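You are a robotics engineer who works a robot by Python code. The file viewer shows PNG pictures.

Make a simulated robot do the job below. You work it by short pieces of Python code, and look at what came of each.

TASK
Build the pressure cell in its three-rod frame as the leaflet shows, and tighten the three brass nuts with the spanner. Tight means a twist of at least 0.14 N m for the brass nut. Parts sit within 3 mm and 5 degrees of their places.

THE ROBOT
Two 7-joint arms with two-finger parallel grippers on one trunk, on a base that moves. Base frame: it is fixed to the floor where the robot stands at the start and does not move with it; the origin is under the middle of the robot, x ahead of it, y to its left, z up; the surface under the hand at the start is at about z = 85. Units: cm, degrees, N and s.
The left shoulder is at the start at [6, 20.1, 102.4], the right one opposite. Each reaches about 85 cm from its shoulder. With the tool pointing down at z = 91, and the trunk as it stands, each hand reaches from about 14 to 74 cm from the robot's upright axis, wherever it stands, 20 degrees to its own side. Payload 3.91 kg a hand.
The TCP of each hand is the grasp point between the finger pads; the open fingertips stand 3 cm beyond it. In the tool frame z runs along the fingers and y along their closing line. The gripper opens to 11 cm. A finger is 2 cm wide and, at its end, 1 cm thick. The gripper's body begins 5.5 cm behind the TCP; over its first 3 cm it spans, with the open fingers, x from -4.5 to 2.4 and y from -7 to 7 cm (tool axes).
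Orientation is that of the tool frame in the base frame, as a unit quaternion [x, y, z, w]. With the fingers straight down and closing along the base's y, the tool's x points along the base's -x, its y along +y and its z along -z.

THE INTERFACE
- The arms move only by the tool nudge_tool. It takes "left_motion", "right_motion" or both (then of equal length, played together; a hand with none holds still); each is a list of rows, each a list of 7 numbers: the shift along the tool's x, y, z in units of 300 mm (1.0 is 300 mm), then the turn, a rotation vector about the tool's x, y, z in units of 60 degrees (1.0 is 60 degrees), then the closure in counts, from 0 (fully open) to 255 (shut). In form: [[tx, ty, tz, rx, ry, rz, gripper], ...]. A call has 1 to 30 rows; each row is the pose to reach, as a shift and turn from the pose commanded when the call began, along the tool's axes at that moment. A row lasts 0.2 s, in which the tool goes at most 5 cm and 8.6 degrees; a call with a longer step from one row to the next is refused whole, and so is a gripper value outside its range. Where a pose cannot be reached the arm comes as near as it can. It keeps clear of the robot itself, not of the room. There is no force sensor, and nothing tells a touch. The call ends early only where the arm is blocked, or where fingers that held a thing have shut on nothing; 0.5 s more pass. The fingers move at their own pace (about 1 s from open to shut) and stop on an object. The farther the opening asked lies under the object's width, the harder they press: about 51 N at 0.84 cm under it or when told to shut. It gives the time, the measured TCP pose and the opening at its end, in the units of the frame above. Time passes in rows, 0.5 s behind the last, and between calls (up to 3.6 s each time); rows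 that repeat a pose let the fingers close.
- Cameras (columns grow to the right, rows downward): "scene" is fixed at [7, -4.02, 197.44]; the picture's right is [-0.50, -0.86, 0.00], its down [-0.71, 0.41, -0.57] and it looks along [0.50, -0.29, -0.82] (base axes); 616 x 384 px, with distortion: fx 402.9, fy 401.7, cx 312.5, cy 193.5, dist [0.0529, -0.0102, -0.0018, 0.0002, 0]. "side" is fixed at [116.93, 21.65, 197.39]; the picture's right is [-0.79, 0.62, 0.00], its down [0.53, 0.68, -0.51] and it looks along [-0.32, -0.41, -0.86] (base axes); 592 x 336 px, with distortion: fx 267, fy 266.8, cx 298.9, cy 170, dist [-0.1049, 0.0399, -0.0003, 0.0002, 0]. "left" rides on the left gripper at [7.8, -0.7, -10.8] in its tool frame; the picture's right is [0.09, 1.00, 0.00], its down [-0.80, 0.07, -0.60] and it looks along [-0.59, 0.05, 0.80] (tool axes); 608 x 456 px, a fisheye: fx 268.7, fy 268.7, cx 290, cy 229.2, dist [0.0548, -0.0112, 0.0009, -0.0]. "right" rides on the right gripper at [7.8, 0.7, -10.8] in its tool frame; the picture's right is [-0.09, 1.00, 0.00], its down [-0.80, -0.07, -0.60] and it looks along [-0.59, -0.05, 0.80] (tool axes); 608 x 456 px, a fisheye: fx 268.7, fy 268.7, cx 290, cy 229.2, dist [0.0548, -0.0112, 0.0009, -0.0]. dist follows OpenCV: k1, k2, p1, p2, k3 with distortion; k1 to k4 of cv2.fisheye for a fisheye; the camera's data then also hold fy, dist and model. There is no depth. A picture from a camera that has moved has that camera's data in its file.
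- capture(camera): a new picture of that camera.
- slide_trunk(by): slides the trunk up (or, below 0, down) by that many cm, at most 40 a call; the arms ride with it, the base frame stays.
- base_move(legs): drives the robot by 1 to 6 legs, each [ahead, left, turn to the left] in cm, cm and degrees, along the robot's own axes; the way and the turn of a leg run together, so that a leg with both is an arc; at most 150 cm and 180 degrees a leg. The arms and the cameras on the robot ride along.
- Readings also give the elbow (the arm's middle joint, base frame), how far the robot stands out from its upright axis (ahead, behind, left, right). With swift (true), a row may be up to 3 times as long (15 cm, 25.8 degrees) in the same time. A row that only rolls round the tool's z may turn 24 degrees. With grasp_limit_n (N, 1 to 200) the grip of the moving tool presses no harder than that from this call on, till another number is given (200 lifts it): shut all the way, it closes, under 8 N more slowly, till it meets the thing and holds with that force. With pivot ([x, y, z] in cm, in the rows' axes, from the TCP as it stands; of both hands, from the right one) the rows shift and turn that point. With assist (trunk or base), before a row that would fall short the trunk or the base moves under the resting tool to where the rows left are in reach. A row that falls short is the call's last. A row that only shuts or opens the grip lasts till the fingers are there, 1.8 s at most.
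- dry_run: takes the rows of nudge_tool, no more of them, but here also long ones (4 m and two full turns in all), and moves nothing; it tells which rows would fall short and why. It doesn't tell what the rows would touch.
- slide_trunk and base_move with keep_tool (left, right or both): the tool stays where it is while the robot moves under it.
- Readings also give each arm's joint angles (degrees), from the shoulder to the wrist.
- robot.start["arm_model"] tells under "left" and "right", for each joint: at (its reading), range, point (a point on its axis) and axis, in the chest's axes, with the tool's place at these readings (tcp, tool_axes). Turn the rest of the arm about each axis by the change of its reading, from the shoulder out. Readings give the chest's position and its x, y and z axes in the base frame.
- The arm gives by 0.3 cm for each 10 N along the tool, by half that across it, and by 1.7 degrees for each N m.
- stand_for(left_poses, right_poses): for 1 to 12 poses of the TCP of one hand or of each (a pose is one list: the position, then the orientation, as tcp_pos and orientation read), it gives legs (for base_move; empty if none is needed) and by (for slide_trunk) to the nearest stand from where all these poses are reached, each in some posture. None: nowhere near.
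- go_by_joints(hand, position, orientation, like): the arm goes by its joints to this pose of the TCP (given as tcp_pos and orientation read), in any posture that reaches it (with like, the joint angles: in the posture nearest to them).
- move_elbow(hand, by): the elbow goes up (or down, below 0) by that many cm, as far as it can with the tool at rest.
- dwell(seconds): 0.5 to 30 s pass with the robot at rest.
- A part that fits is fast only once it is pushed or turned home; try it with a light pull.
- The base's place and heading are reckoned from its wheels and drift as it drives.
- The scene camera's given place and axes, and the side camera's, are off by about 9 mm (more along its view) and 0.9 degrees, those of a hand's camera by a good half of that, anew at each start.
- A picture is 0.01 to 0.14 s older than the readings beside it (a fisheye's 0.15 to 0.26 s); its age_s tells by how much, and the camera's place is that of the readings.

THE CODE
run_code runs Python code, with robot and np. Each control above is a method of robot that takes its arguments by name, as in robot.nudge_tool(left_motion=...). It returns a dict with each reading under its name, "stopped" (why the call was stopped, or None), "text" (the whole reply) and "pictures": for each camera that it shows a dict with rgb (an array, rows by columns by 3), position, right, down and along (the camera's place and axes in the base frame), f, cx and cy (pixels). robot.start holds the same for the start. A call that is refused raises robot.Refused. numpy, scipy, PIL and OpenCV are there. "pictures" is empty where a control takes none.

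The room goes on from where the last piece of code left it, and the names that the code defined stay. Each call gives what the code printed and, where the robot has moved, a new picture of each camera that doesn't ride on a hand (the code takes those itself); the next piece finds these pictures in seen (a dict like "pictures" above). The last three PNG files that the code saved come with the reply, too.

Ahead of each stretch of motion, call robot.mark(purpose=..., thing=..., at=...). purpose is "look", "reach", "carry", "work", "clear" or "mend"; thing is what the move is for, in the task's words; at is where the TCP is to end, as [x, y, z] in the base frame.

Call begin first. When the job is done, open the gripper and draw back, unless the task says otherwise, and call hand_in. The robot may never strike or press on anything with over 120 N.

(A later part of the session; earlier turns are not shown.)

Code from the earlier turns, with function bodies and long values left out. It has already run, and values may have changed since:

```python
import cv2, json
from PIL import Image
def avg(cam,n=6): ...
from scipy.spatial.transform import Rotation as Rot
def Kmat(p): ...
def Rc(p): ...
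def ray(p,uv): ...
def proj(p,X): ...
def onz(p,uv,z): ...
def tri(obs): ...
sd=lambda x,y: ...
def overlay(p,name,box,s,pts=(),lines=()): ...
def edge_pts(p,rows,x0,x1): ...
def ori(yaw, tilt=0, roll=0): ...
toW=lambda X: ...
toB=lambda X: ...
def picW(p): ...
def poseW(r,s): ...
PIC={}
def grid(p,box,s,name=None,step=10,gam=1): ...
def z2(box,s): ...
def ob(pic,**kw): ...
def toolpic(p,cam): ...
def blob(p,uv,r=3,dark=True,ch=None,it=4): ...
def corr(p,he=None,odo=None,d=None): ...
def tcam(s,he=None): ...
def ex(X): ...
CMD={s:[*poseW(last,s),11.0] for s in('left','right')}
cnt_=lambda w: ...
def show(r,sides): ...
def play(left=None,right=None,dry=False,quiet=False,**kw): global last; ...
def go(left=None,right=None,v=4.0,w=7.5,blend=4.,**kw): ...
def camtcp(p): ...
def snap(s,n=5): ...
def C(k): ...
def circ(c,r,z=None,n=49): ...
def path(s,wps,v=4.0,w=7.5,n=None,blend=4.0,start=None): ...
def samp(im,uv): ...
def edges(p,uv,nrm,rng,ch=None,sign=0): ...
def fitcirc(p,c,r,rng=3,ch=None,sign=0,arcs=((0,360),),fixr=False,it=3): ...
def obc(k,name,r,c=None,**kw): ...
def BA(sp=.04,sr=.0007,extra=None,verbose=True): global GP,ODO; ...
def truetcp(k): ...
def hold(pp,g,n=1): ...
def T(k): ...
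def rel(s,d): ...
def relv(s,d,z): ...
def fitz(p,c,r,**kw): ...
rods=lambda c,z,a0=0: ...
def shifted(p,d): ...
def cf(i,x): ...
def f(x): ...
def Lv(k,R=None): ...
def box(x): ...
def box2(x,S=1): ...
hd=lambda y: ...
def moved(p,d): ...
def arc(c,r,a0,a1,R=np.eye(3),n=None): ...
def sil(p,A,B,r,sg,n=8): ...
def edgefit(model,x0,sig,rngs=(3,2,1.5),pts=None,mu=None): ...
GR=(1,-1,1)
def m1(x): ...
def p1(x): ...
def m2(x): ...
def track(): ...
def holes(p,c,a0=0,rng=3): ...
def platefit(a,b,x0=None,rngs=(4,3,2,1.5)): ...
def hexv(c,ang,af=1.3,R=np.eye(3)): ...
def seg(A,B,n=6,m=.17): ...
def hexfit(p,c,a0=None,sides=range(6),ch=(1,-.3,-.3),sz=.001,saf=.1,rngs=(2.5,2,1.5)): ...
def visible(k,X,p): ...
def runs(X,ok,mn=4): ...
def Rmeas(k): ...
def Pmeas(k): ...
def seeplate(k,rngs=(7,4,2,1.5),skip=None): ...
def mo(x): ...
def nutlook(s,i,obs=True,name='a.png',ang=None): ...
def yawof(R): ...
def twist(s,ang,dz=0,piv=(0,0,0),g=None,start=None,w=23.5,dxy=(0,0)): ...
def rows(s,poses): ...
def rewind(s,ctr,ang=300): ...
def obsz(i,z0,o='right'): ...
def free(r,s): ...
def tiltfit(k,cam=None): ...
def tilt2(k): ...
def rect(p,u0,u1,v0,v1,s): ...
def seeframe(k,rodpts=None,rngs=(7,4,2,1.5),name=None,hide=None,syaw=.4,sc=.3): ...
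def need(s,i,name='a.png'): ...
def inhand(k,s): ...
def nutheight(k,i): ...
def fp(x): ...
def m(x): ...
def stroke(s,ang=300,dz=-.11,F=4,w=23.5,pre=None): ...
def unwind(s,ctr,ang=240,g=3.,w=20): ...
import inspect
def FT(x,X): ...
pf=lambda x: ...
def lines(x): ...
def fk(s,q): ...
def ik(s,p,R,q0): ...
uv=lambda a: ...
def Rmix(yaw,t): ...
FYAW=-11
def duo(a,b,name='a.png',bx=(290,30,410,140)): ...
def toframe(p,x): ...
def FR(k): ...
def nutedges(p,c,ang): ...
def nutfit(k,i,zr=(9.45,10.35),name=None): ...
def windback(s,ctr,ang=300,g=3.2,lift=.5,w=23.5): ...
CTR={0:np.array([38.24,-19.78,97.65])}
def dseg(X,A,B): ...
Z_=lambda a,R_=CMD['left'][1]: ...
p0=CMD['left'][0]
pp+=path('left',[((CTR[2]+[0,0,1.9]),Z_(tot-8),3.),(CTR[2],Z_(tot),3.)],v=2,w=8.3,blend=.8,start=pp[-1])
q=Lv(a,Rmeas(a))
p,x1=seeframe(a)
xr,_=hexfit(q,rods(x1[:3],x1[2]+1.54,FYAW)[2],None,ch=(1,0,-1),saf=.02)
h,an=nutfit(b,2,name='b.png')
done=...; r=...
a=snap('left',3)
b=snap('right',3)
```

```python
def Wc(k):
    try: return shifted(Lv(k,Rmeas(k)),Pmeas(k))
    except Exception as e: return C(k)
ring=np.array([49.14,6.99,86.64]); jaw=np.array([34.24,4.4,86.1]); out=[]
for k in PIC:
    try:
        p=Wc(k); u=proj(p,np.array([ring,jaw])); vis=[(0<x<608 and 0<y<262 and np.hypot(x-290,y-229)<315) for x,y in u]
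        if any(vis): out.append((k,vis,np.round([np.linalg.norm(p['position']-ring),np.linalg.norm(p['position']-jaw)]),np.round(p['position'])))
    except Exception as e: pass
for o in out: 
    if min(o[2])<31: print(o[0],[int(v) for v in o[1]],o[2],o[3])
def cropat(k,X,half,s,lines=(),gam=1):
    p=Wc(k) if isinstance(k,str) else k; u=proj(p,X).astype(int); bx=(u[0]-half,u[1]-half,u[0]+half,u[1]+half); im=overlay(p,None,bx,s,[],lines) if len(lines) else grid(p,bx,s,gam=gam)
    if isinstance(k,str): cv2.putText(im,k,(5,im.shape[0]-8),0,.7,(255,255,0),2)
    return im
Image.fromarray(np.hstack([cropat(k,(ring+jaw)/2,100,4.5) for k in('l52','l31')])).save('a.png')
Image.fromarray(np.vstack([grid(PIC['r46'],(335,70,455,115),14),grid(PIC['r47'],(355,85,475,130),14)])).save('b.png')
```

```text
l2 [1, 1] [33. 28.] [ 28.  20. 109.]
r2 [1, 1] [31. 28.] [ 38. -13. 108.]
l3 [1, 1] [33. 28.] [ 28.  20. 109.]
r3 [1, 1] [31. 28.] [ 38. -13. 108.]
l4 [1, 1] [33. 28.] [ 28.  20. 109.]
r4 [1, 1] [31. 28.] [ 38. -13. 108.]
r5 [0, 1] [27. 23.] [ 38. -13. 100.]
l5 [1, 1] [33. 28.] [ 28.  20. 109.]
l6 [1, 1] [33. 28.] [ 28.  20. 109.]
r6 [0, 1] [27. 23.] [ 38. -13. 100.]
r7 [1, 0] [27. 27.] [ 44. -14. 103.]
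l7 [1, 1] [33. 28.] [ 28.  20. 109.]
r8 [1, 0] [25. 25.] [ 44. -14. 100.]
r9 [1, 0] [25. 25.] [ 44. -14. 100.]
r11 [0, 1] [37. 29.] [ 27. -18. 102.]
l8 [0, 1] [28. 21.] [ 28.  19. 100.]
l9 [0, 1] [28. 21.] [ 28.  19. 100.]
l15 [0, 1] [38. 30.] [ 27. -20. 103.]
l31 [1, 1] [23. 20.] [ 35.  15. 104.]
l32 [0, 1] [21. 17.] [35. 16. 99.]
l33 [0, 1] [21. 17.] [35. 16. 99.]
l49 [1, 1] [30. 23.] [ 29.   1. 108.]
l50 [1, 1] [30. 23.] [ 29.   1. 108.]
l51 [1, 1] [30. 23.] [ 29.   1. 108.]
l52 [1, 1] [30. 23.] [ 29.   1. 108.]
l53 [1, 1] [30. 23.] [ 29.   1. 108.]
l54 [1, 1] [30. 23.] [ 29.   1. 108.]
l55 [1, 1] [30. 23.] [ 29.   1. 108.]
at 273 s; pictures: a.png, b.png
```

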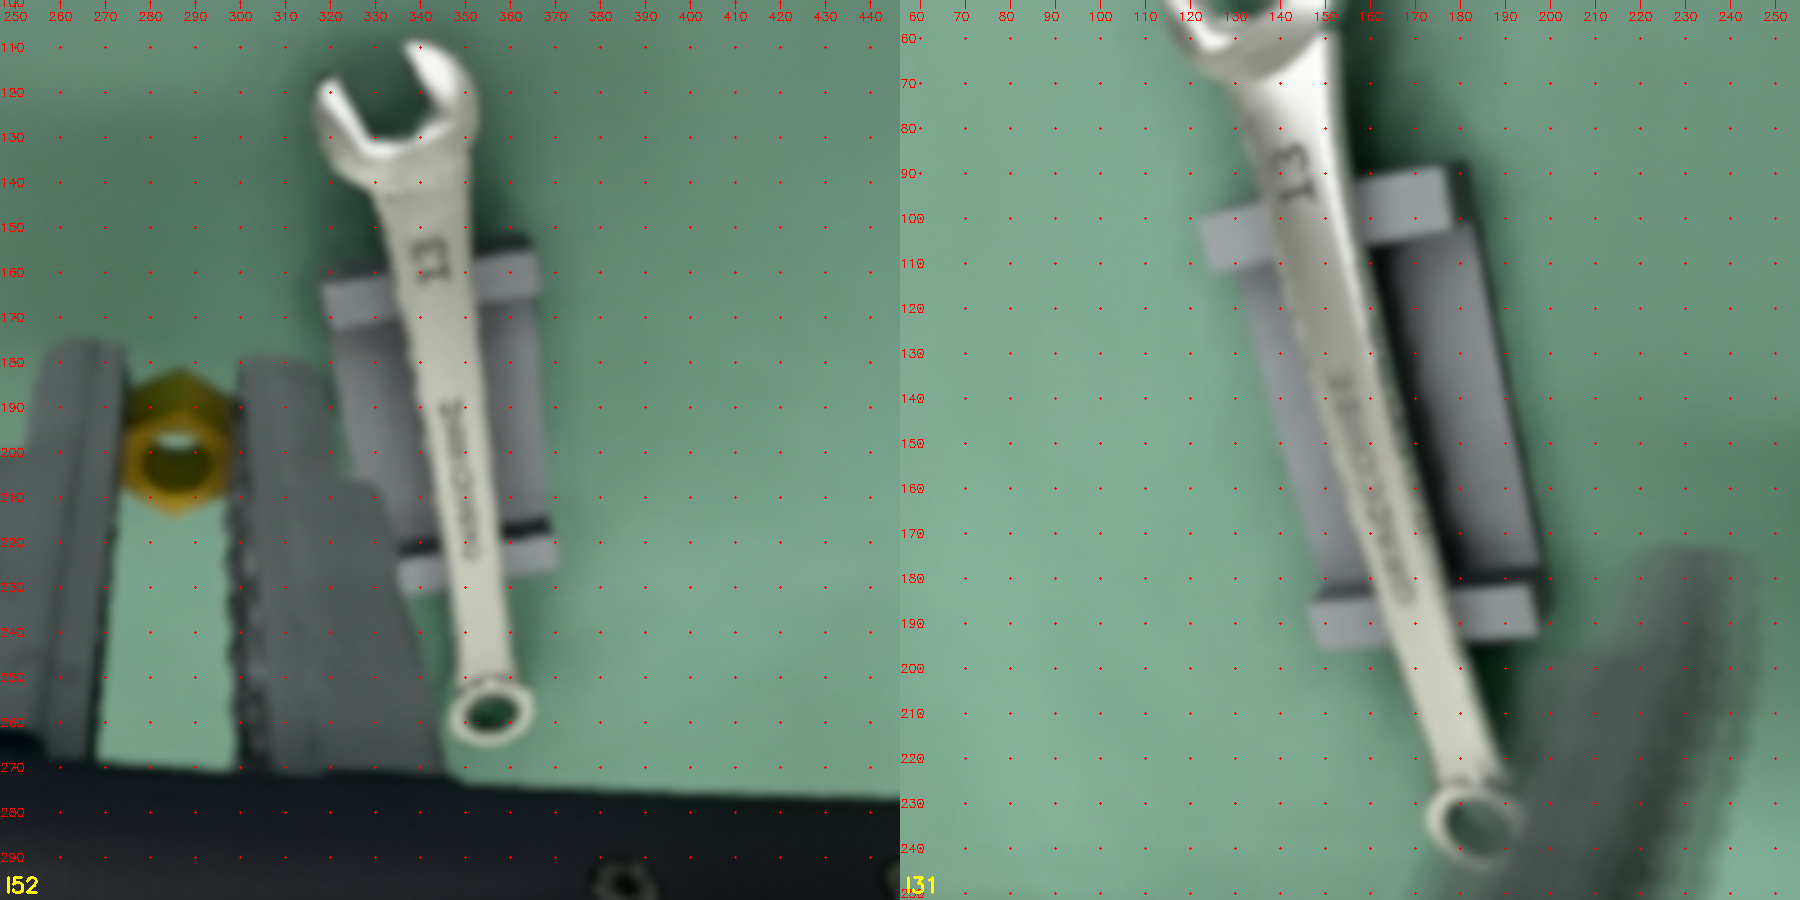

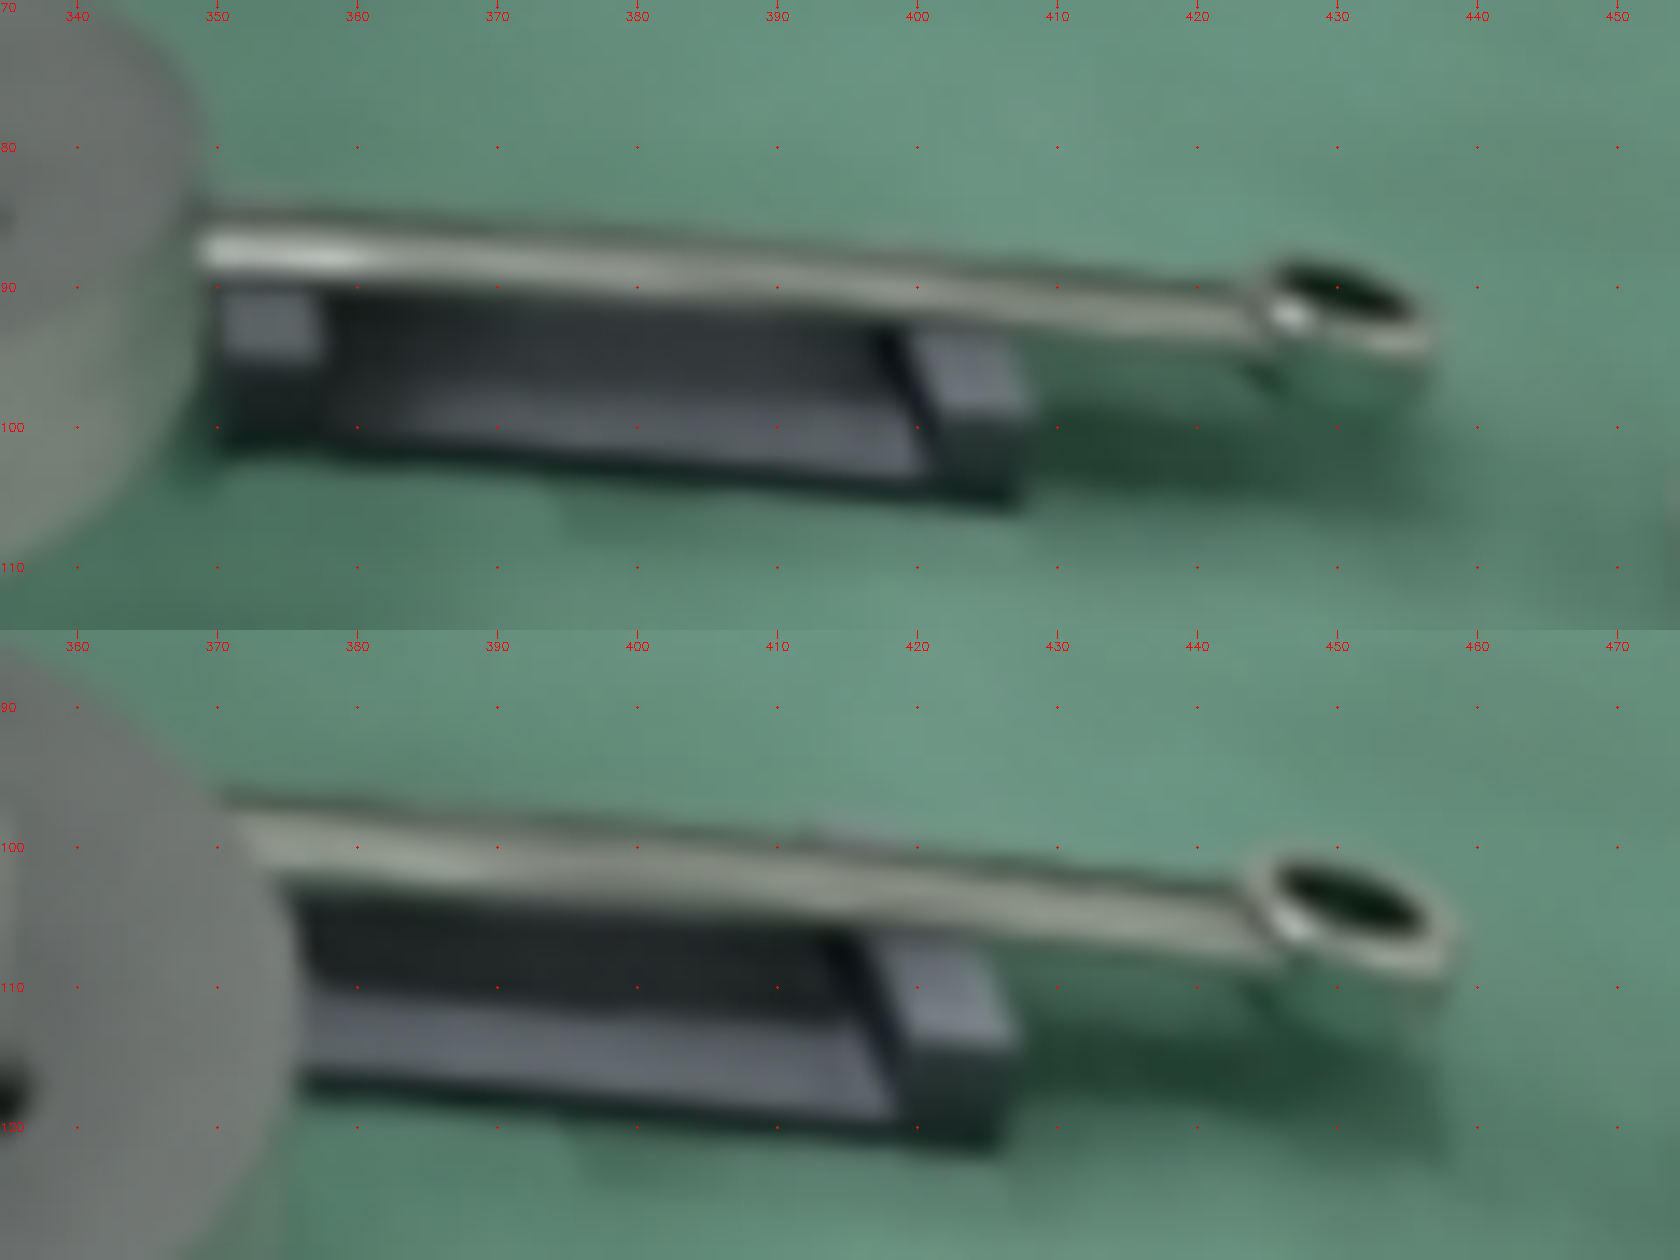

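```python
p1,p2,p3,p4=Wc('l52'),Wc('l31'),Wc('r46'),Wc('r47')
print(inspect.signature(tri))
def tri2(L):
    A=np.zeros((3,3)); bb=np.zeros(3)
    for p,u in L:
        d=onz(p,u,0)-p['position']; d/=np.linalg.norm(d); M=np.eye(3)-np.outer(d,d); A+=M; bb+=M@p['position']
    X=np.linalg.solve(A,bb); return X,np.round([np.linalg.norm(proj(p,X)-u) for p,u in L],1)
print('near bar, inner right',tri2([(p1,(320,173)),(p2,(124.5,112)),(p3,(357.5,95.3))]))
print('near bar, outer right',tri2([(p1,(318.2,163)),(p2,(121.8,99.5)),(p3,(350.3,94.8))]))
print('near bar, inner left',tri2([(p1,(366.5,164.5)),(p2,(178.3,102.5))]))
print('far bar, inner left',tri2([(p1,(369,218)),(p2,(195.5,181))]))
print('far bar, outer right',tri2([(p2,(149.3,195.8)),(p3,(408.3,99.3)),(p4,(427,114.3))]))
print('far bar, inner right',tri2([(p2,(146.3,185.8)),(p3,(402.5,99)),(p4,(419.7,113.8))]))
def ortho(p,c,ang,z,hw,hh,s=60):
    X,Y=np.meshgrid(np.arange(-hw*s,hw*s+1)/s,-np.arange(-hh*s,hh*s+1)/s); Pw=np.r_[c[:2],z]+X[...,None]*uv(ang)+Y[...,None]*uv(ang+90)
    u=proj(p,Pw.reshape(-1,3)).reshape(*X.shape,2).astype(np.float32); im=cv2.remap(p['rgb'],u[...,0],u[...,1],cv2.INTER_CUBIC)
    for x in range(-int(hw),int(hw)+1):
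        for y in range(-int(hh),int(hh)+1): cv2.circle(im,(int((x+hw)*s),int((hh-y)*s)),3 if x==y==0 else 1,(255,0,0),-1)
    return im
Image.fromarray(np.vstack([ortho(p,(ring+jaw)/2,9.86,86.25,10,2.5,80) for p in(p1,p2,Wc('r4'))])).save('a.png')
```

```text
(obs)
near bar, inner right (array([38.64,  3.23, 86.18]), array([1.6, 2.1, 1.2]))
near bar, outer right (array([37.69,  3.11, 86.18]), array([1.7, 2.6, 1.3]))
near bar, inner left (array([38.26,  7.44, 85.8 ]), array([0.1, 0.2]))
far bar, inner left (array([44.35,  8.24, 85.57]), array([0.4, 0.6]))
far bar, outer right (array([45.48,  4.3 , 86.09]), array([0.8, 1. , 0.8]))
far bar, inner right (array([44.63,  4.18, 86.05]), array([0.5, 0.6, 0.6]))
at 273 s; pictures: a.png
```

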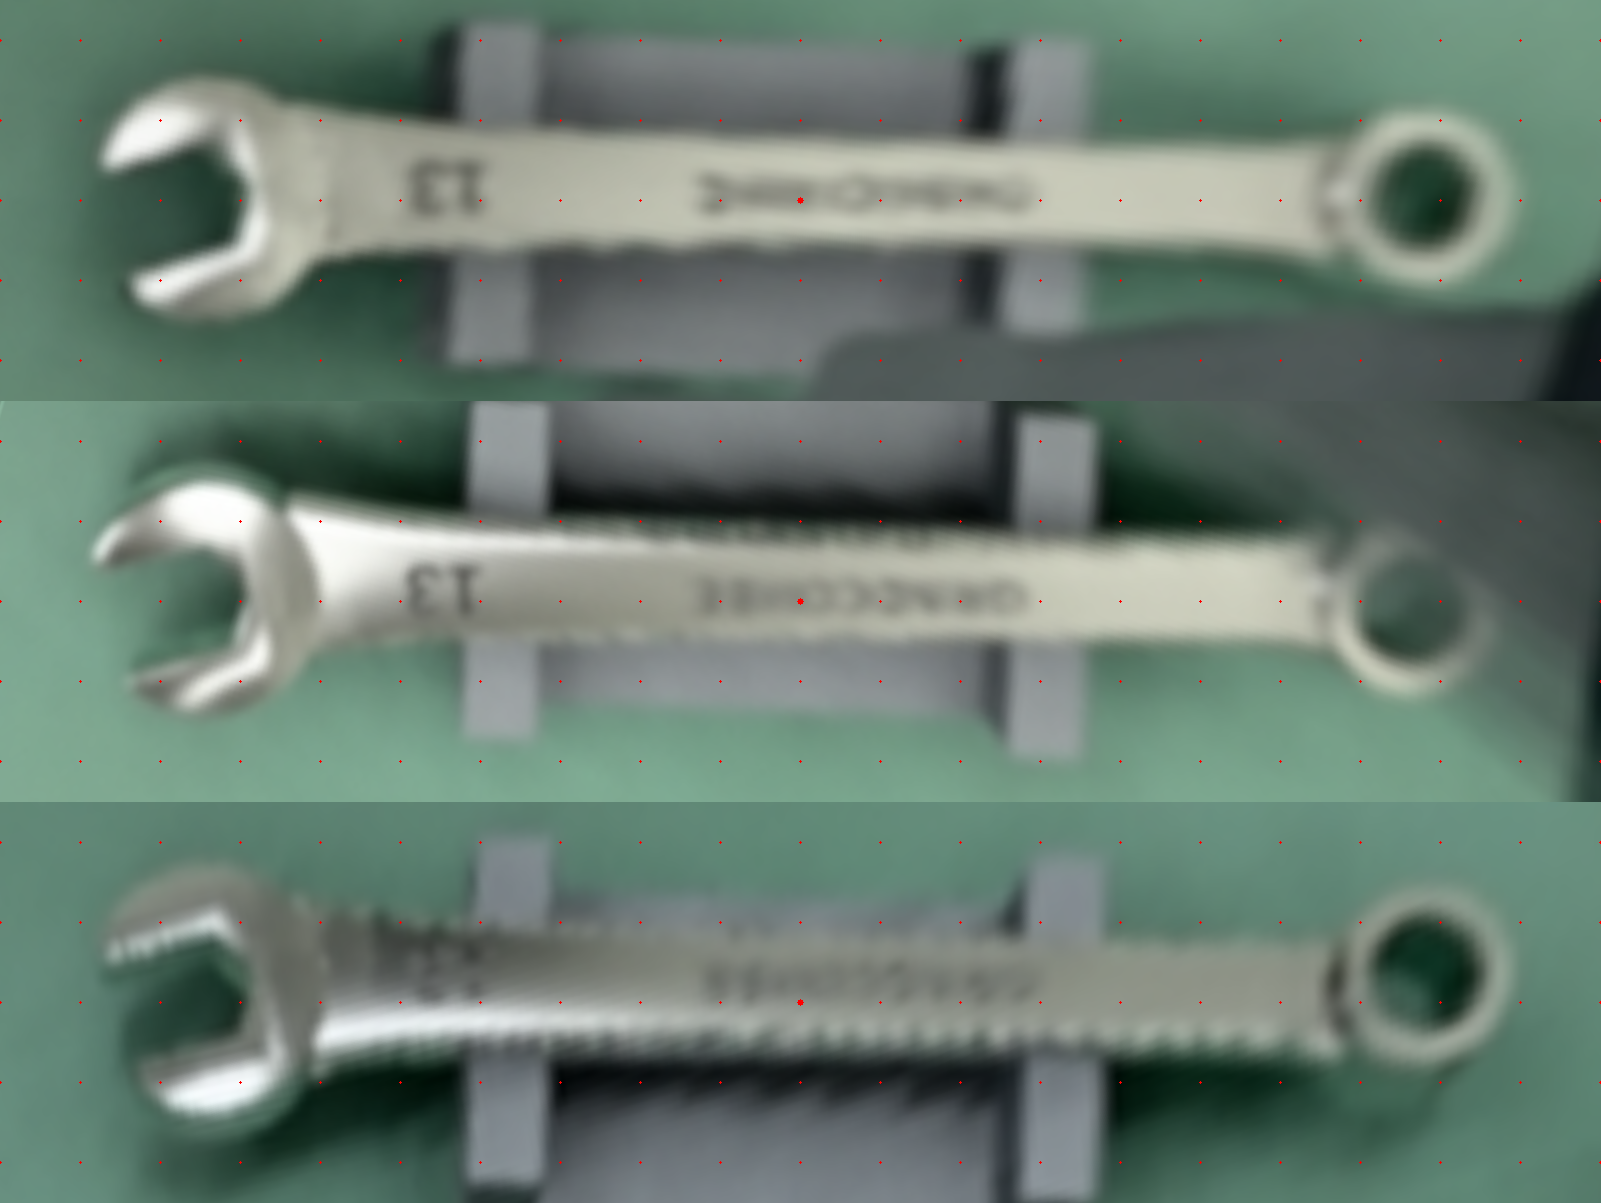

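```python
SP=np.array([41.69,5.78,88.25]); SYAW=9.4
robot.mark(purpose='reach',thing='spanner',at=toB(SP))
p0,R_,_=CMD['left']; print(yawof(R_))
r=play(left=[(p0,R_,3.)],quiet=True); assert r['left_width']>2.5
r=go(left=[(p0+[0,0,3.2],ori(-163),3.),((36.5,-8,100.5),ori(-80),3.2),(SP+[0,0,6],ori(0),3.2),(SP+[0,0,2.3],ori(SYAW),3.2)],v=2.5,w=8.3,blend=1.5)
a=snap('left'); b=snap('right'); SNUG=b
N0=[nutfit(b,i) for i in range(3)]
Image.fromarray(ortho(Wc(a),SP,SYAW,86.45,10,3,80)).save('a.png')
Image.fromarray(np.hstack([PIC[a]['rgb'],PIC[b]['rgb']])).resize((1824,684),Image.BICUBIC).save('b.png')
```

```text
-177.50000000000003
  left t 279.0 read [41.43  5.87 90.49] -cmd [-0.26  0.09 -0.06] rot [ 0.    0.   -0.15] w 3.25 q [-20  35   6 106 -28  51  54]
l65 cam-tcp [41.48  5.83 90.62] -cmd [-0.21  0.05  0.07] rot [ 0.03 -0.06 -0.16]
r62 cam-tcp [ 35.51 -22.55  89.85] -cmd [-0.    0.15 -0.14] rot [ 0.16  0.16 -0.13]
  nut F top 1.31 hex(frame) 15.9 side 0.00 score 1.61
  nut L top 1.14 hex(frame) 1.3 side 0.04 score 1.45
  nut R top 1.26 hex(frame) 39.3 side -0.02 score 1.67
at 279 s; pictures: scene, side, a.png, b.png
```

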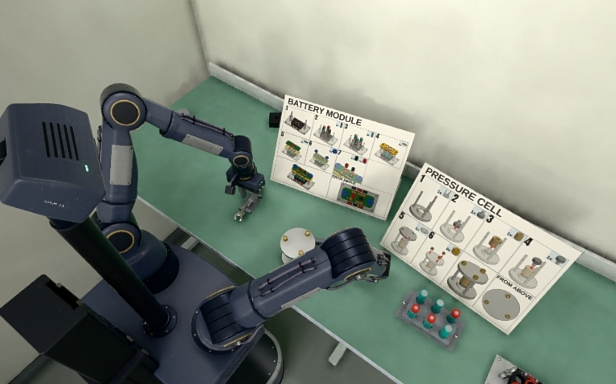

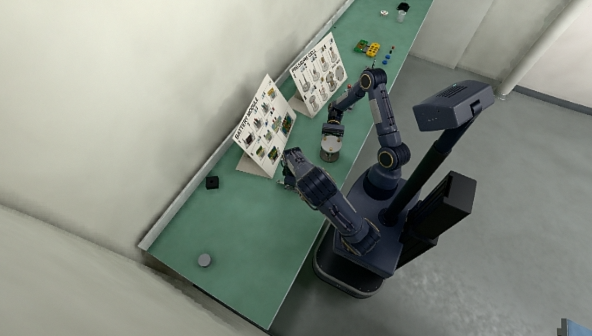

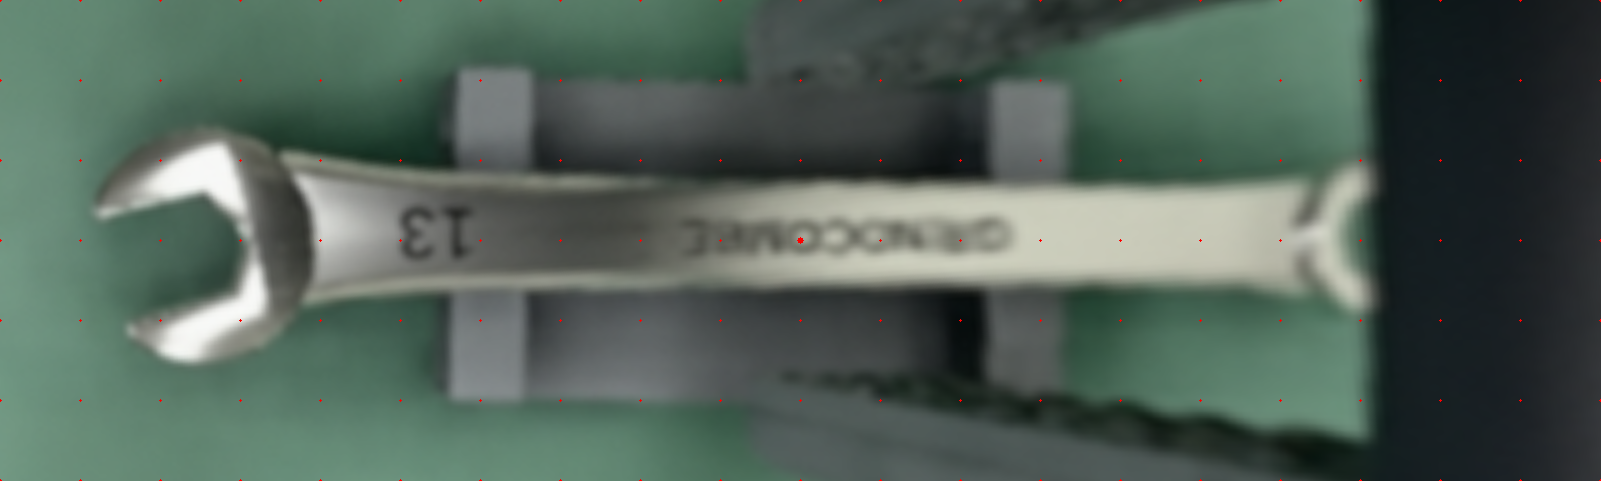

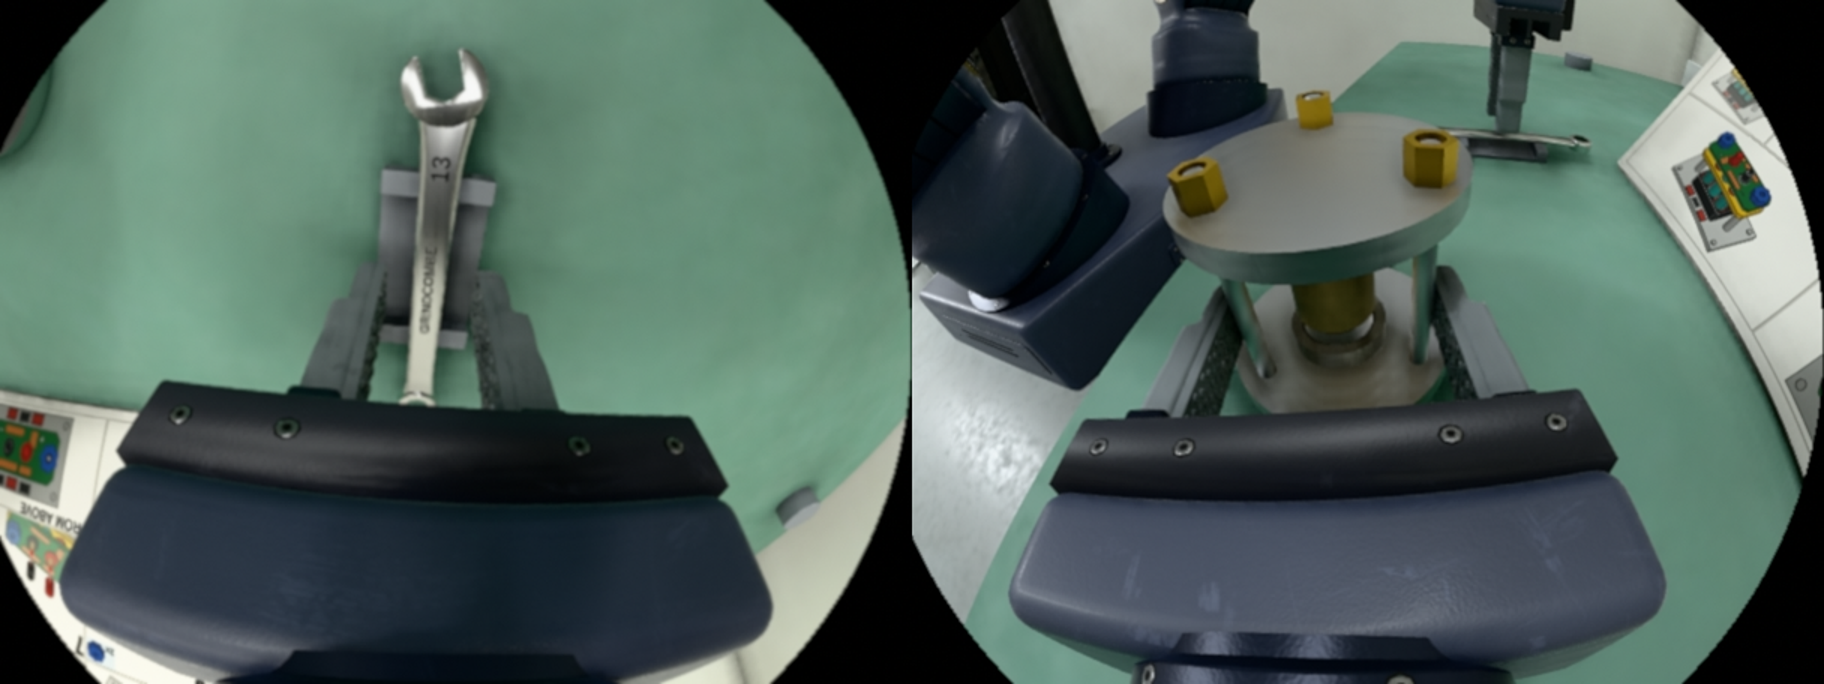

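```python
HOV=a; SP=np.array([41.66,5.76,88.4]); SYAW=9.2
r=go(left=[(SP,ori(SYAW),2.6)],v=.9)
r=play(left=[(SP,ori(SYAW),0.)],grasp_limit_n=6)
a=snap('left'); b=snap('right'); GRIP=a
Image.fromarray(ortho(Wc(a),[41.69,5.78],9.4,86.45,10,3,80)).save('a.png')
grid(PIC[b],(340,50,470,125),10,'b.png')
```

```text
left t 280.4 read [41.52  5.68 88.47] -cmd [-0.14 -0.08  0.07] rot [0.02 0.16 0.2 ] w 2.57 q [-20  38   5 106 -29  48  55]
  left t 282.5 read [41.6   5.84 88.52] -cmd [-0.06  0.08  0.12] rot [0.02 0.16 0.2 ] w 1.31 q [-20  38   5 106 -29  48  55]
l66 cam-tcp [41.48  5.73 88.61] -cmd [-0.18 -0.03  0.21] rot [-0.01  0.13  0.1 ]
r63 cam-tcp [ 35.51 -22.56  89.85] -cmd [ 0.    0.14 -0.14] rot [ 0.16  0.16 -0.1 ]
at 283 s; pictures: scene, side, a.png, b.png
```

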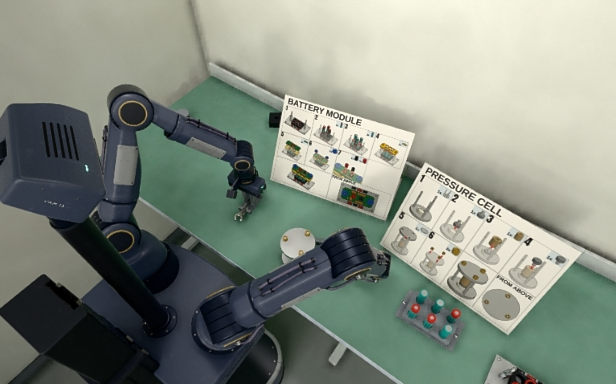

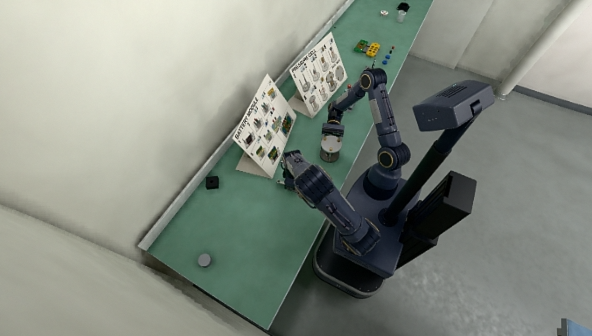

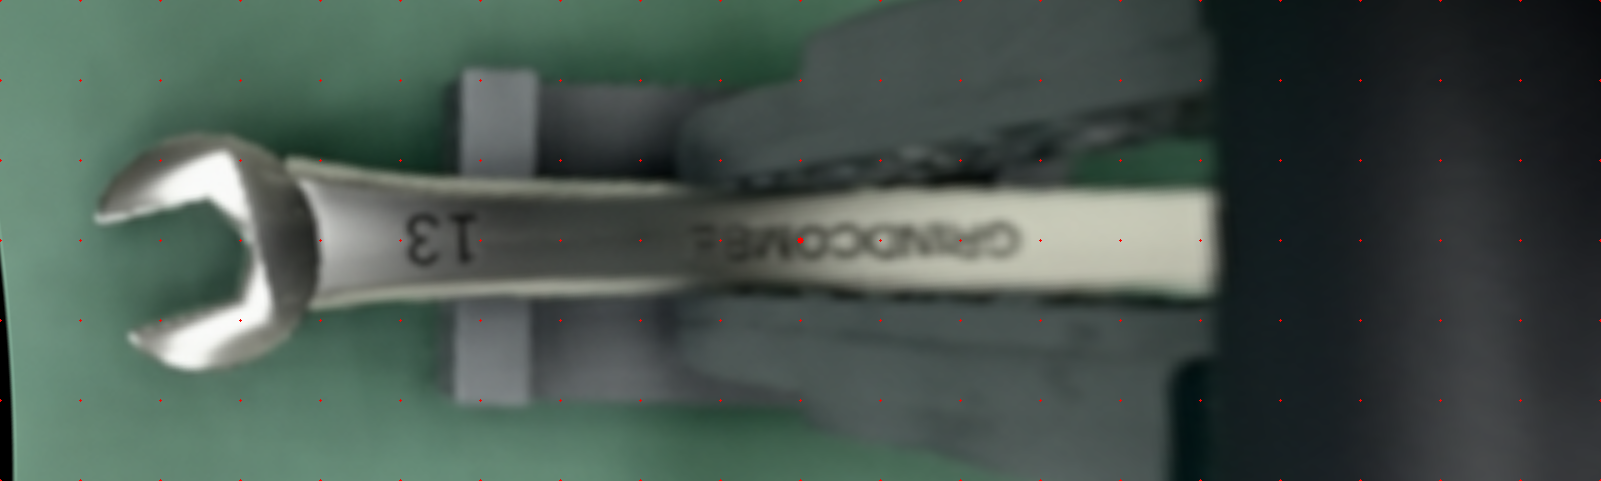

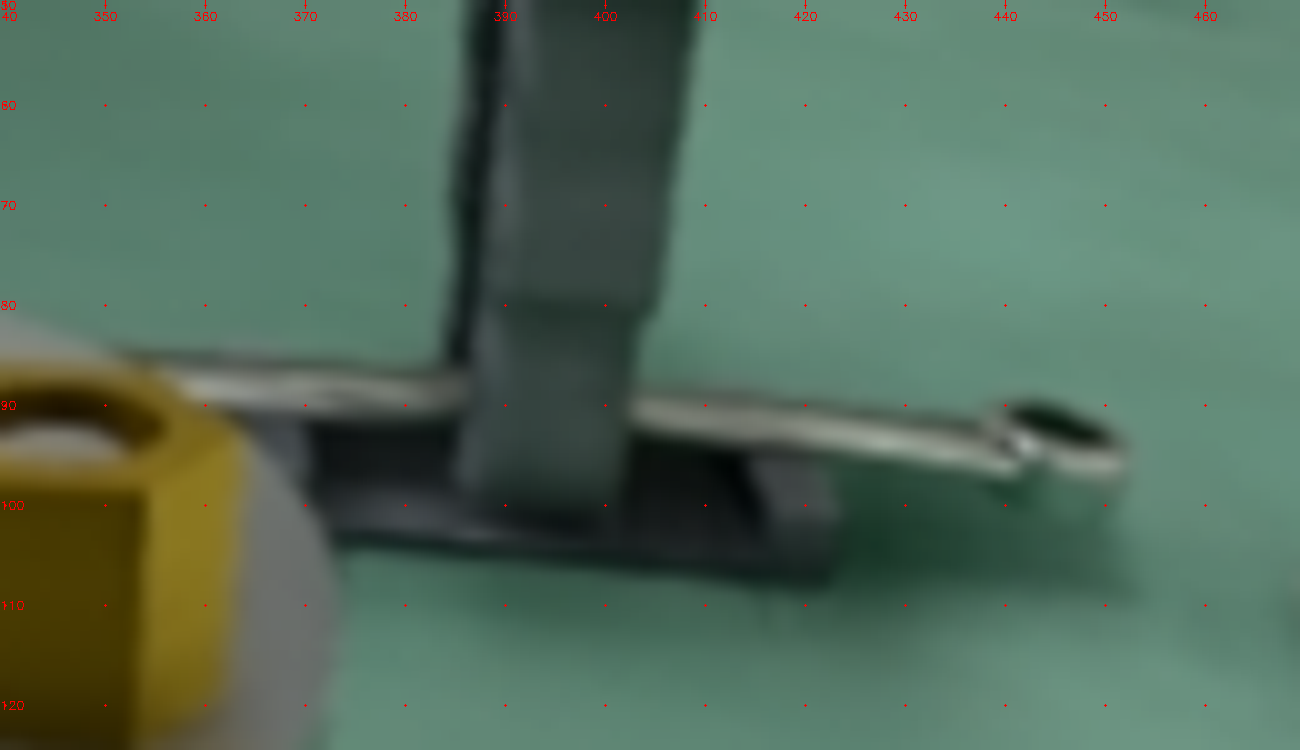

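```python
JZ=-2.25
def jawlines(x,z=None):
    c=np.array([x[0],x[1],JZ if z is None else z]); e=uv(x[2]); n=uv(x[2]+90)
    return [np.linspace(c+sg*x[3]/2*n-.85*e,c+sg*x[3]/2*n+.15*e,9) for sg in(1,-1)]
JAW=np.array([-7.5,-.03,15.,1.36])
def jawfit(k,name=None):
    t=T(k); x,sd_,err=edgefit(lambda x:[(t,L,GR) for L in jawlines(x)],JAW,[.001,.3,5,.2],rngs=(3,2,1.5)); print('  jaw',x,err)
    if name: 
        u=proj(t,np.r_[x[:2],JZ]).astype(int); bx=(u[0]-45,max(u[1]-40,0),u[0]+45,u[1]+40)
        Image.fromarray(np.hstack([overlay(t,None,bx,10,[],jawlines(x)+[hexv([x[0],x[1],JZ],x[2])]),grid(t,bx,10)])).save(name)
    return x
x=jawfit(a,'a.png')
```

```text
jaw [-7.5   0.01 15.74  1.38] [-0.01, -0.02]
at 283 s; pictures: a.png
```

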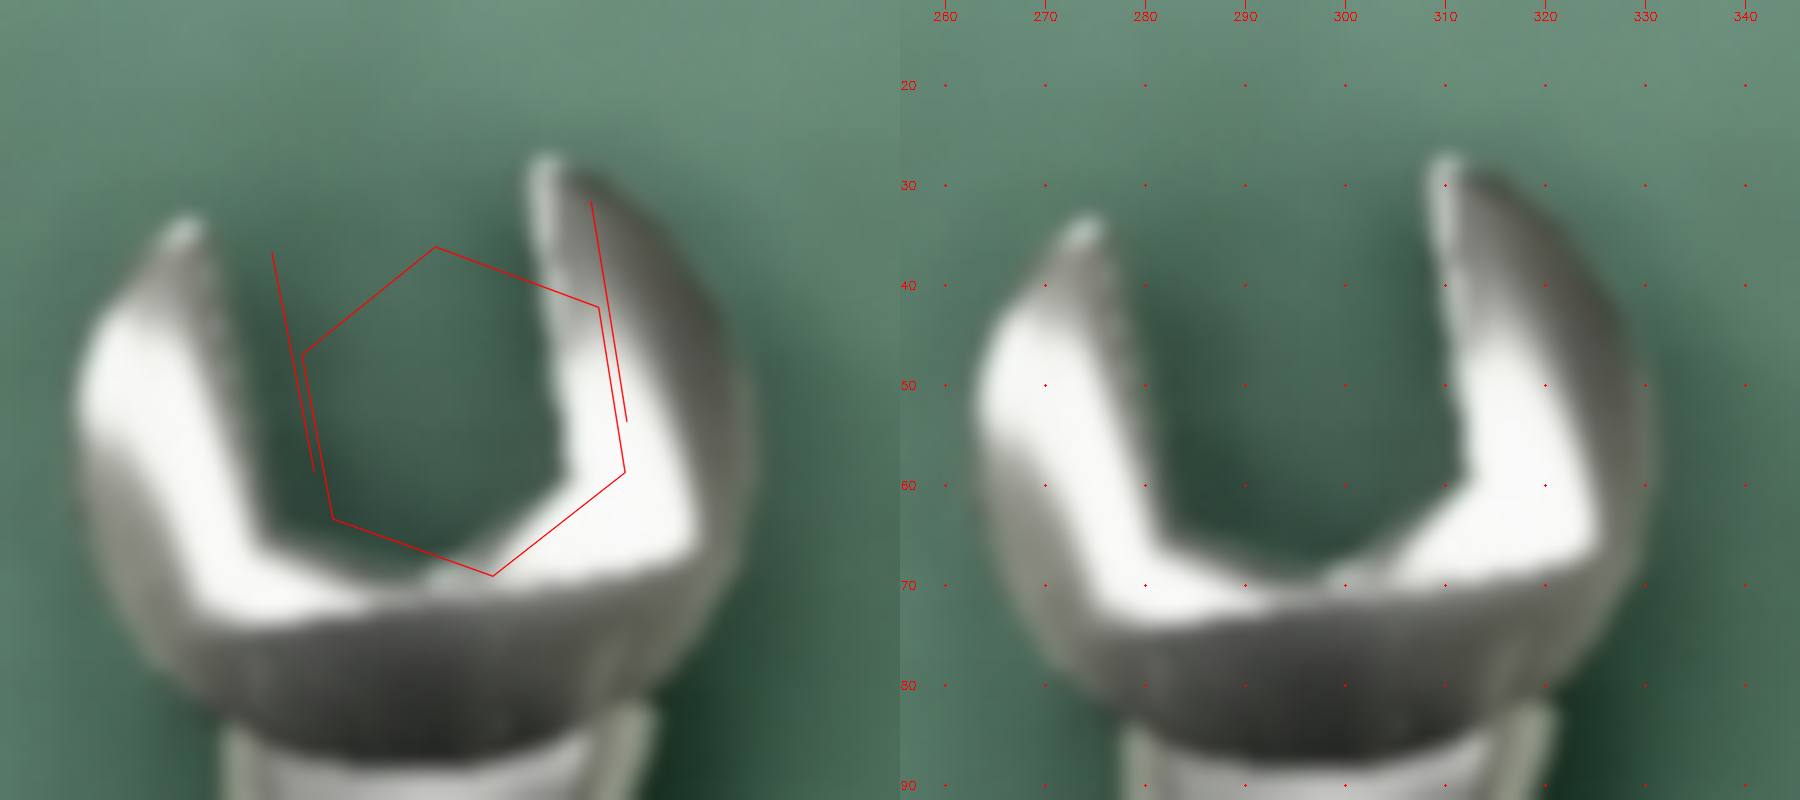

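```python
t=T(a); Q=np.array([onz(t,u,JZ) for u in[(275.8,35),(281.7,65.5),(308.2,29),(311.7,59),(297.5,69)]]); print(Q)
JAW=np.array([-7.5,-.2,15.,1.36])
def jawfit(k,name=None,rngs=(2,1.5)):
    t=T(k); x,sd_,err=edgefit(lambda x:[(t,L,(1,-.75,0)) for L in jawlines(x)],JAW,[.001,.3,5,.2],rngs=rngs); print('  jaw',x,err)
    if name: 
        u=proj(t,np.r_[x[:2],JZ]).astype(int); bx=(u[0]-45,max(u[1]-40,0),u[0]+45,u[1]+40)
        Image.fromarray(np.hstack([overlay(t,None,bx,8,[],jawlines(x)+[hexv([x[0],x[1],JZ],x[2])]),grid(t,bx,8)])).save(name)
    return x
x=jawfit(a,'a.png'); print(t['position'],onz(t,(290,2),JZ))
```

```text
[[-8.18 -1.19 -2.25]
 [-6.84 -0.81 -2.25]
 [-8.59  0.16 -2.25]
 [-7.27  0.47 -2.25]
 [-6.75 -0.1  -2.25]]
  jaw [-7.5  -0.26 15.01  1.36] [0.05, -0.03]
[-7.37 -0.5  10.52] [-9.71 -0.72 -2.25]
at 283 s; pictures: a.png
```

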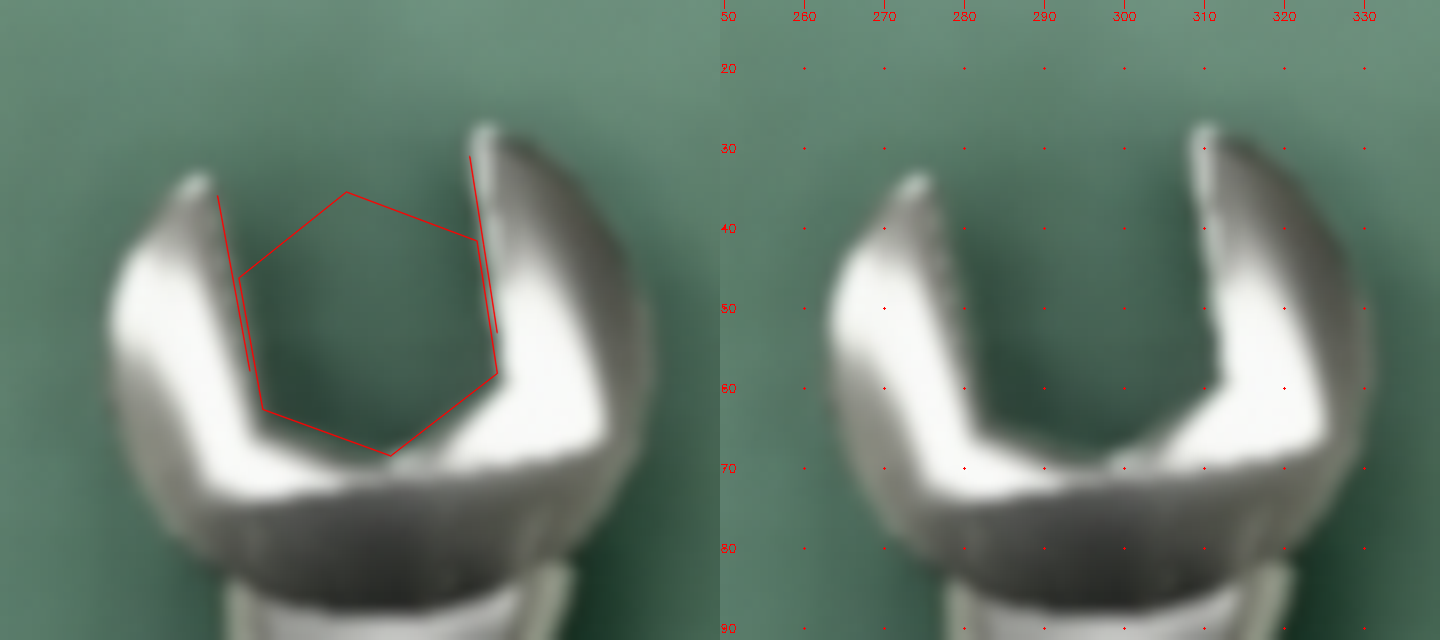

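```python
JAW=x.copy(); Rz=lambda a:Rot.from_euler('z',a,degrees=True).as_matrix()
def spose(nut,yaw,s=0.,dz=0.): return (np.array(nut,float)-Rz(yaw)@[JAW[0],JAW[1],0]+s*uv(yaw+JAW[2])+[0,0,dz],ori(yaw),0.)
NC={0:np.array([38.24,-19.82,97.25])}; YW=49.5
robot.mark(purpose='carry',thing='spanner',at=toB(spose(NC[0],YW)[0]))
r=go(left=[(SP+[0,-.2,4.5],None,None),spose(NC[0],YW-4,7,.9),spose(NC[0],YW,1.6)],v=2.2,w=6,blend=2.5,grasp_limit_n=25)
a=snap('left'); b=snap('right')
x=jawfit(a,'a.png'); grid(PIC[b],(230,30,480,180),6,'b.png',gam=.75)
Image.fromarray(PIC[a]['rgb']).resize((1216,912),Image.BICUBIC).save('c.png')
```

```text
left t 286.0 read [ 43.42 -12.53  97.35] -cmd [-0.17 -0.03  0.1 ] rot [-0.19  0.12 -0.18] w 1.27 q [-43  51   2  74 -16  70 101]
l67 cam-tcp [ 43.46 -12.47  97.32] -cmd [-0.13  0.03  0.07] rot [-0.12  0.13  0.05]
r64 cam-tcp [ 35.51 -22.56  89.85] -cmd [ 0.    0.14 -0.14] rot [ 0.14  0.16 -0.08]
  jaw [-7.5  -0.19 16.46  1.39] [-0.0, 0.02]
at 286 s; pictures: scene, side, a.png, b.png, c.png
```

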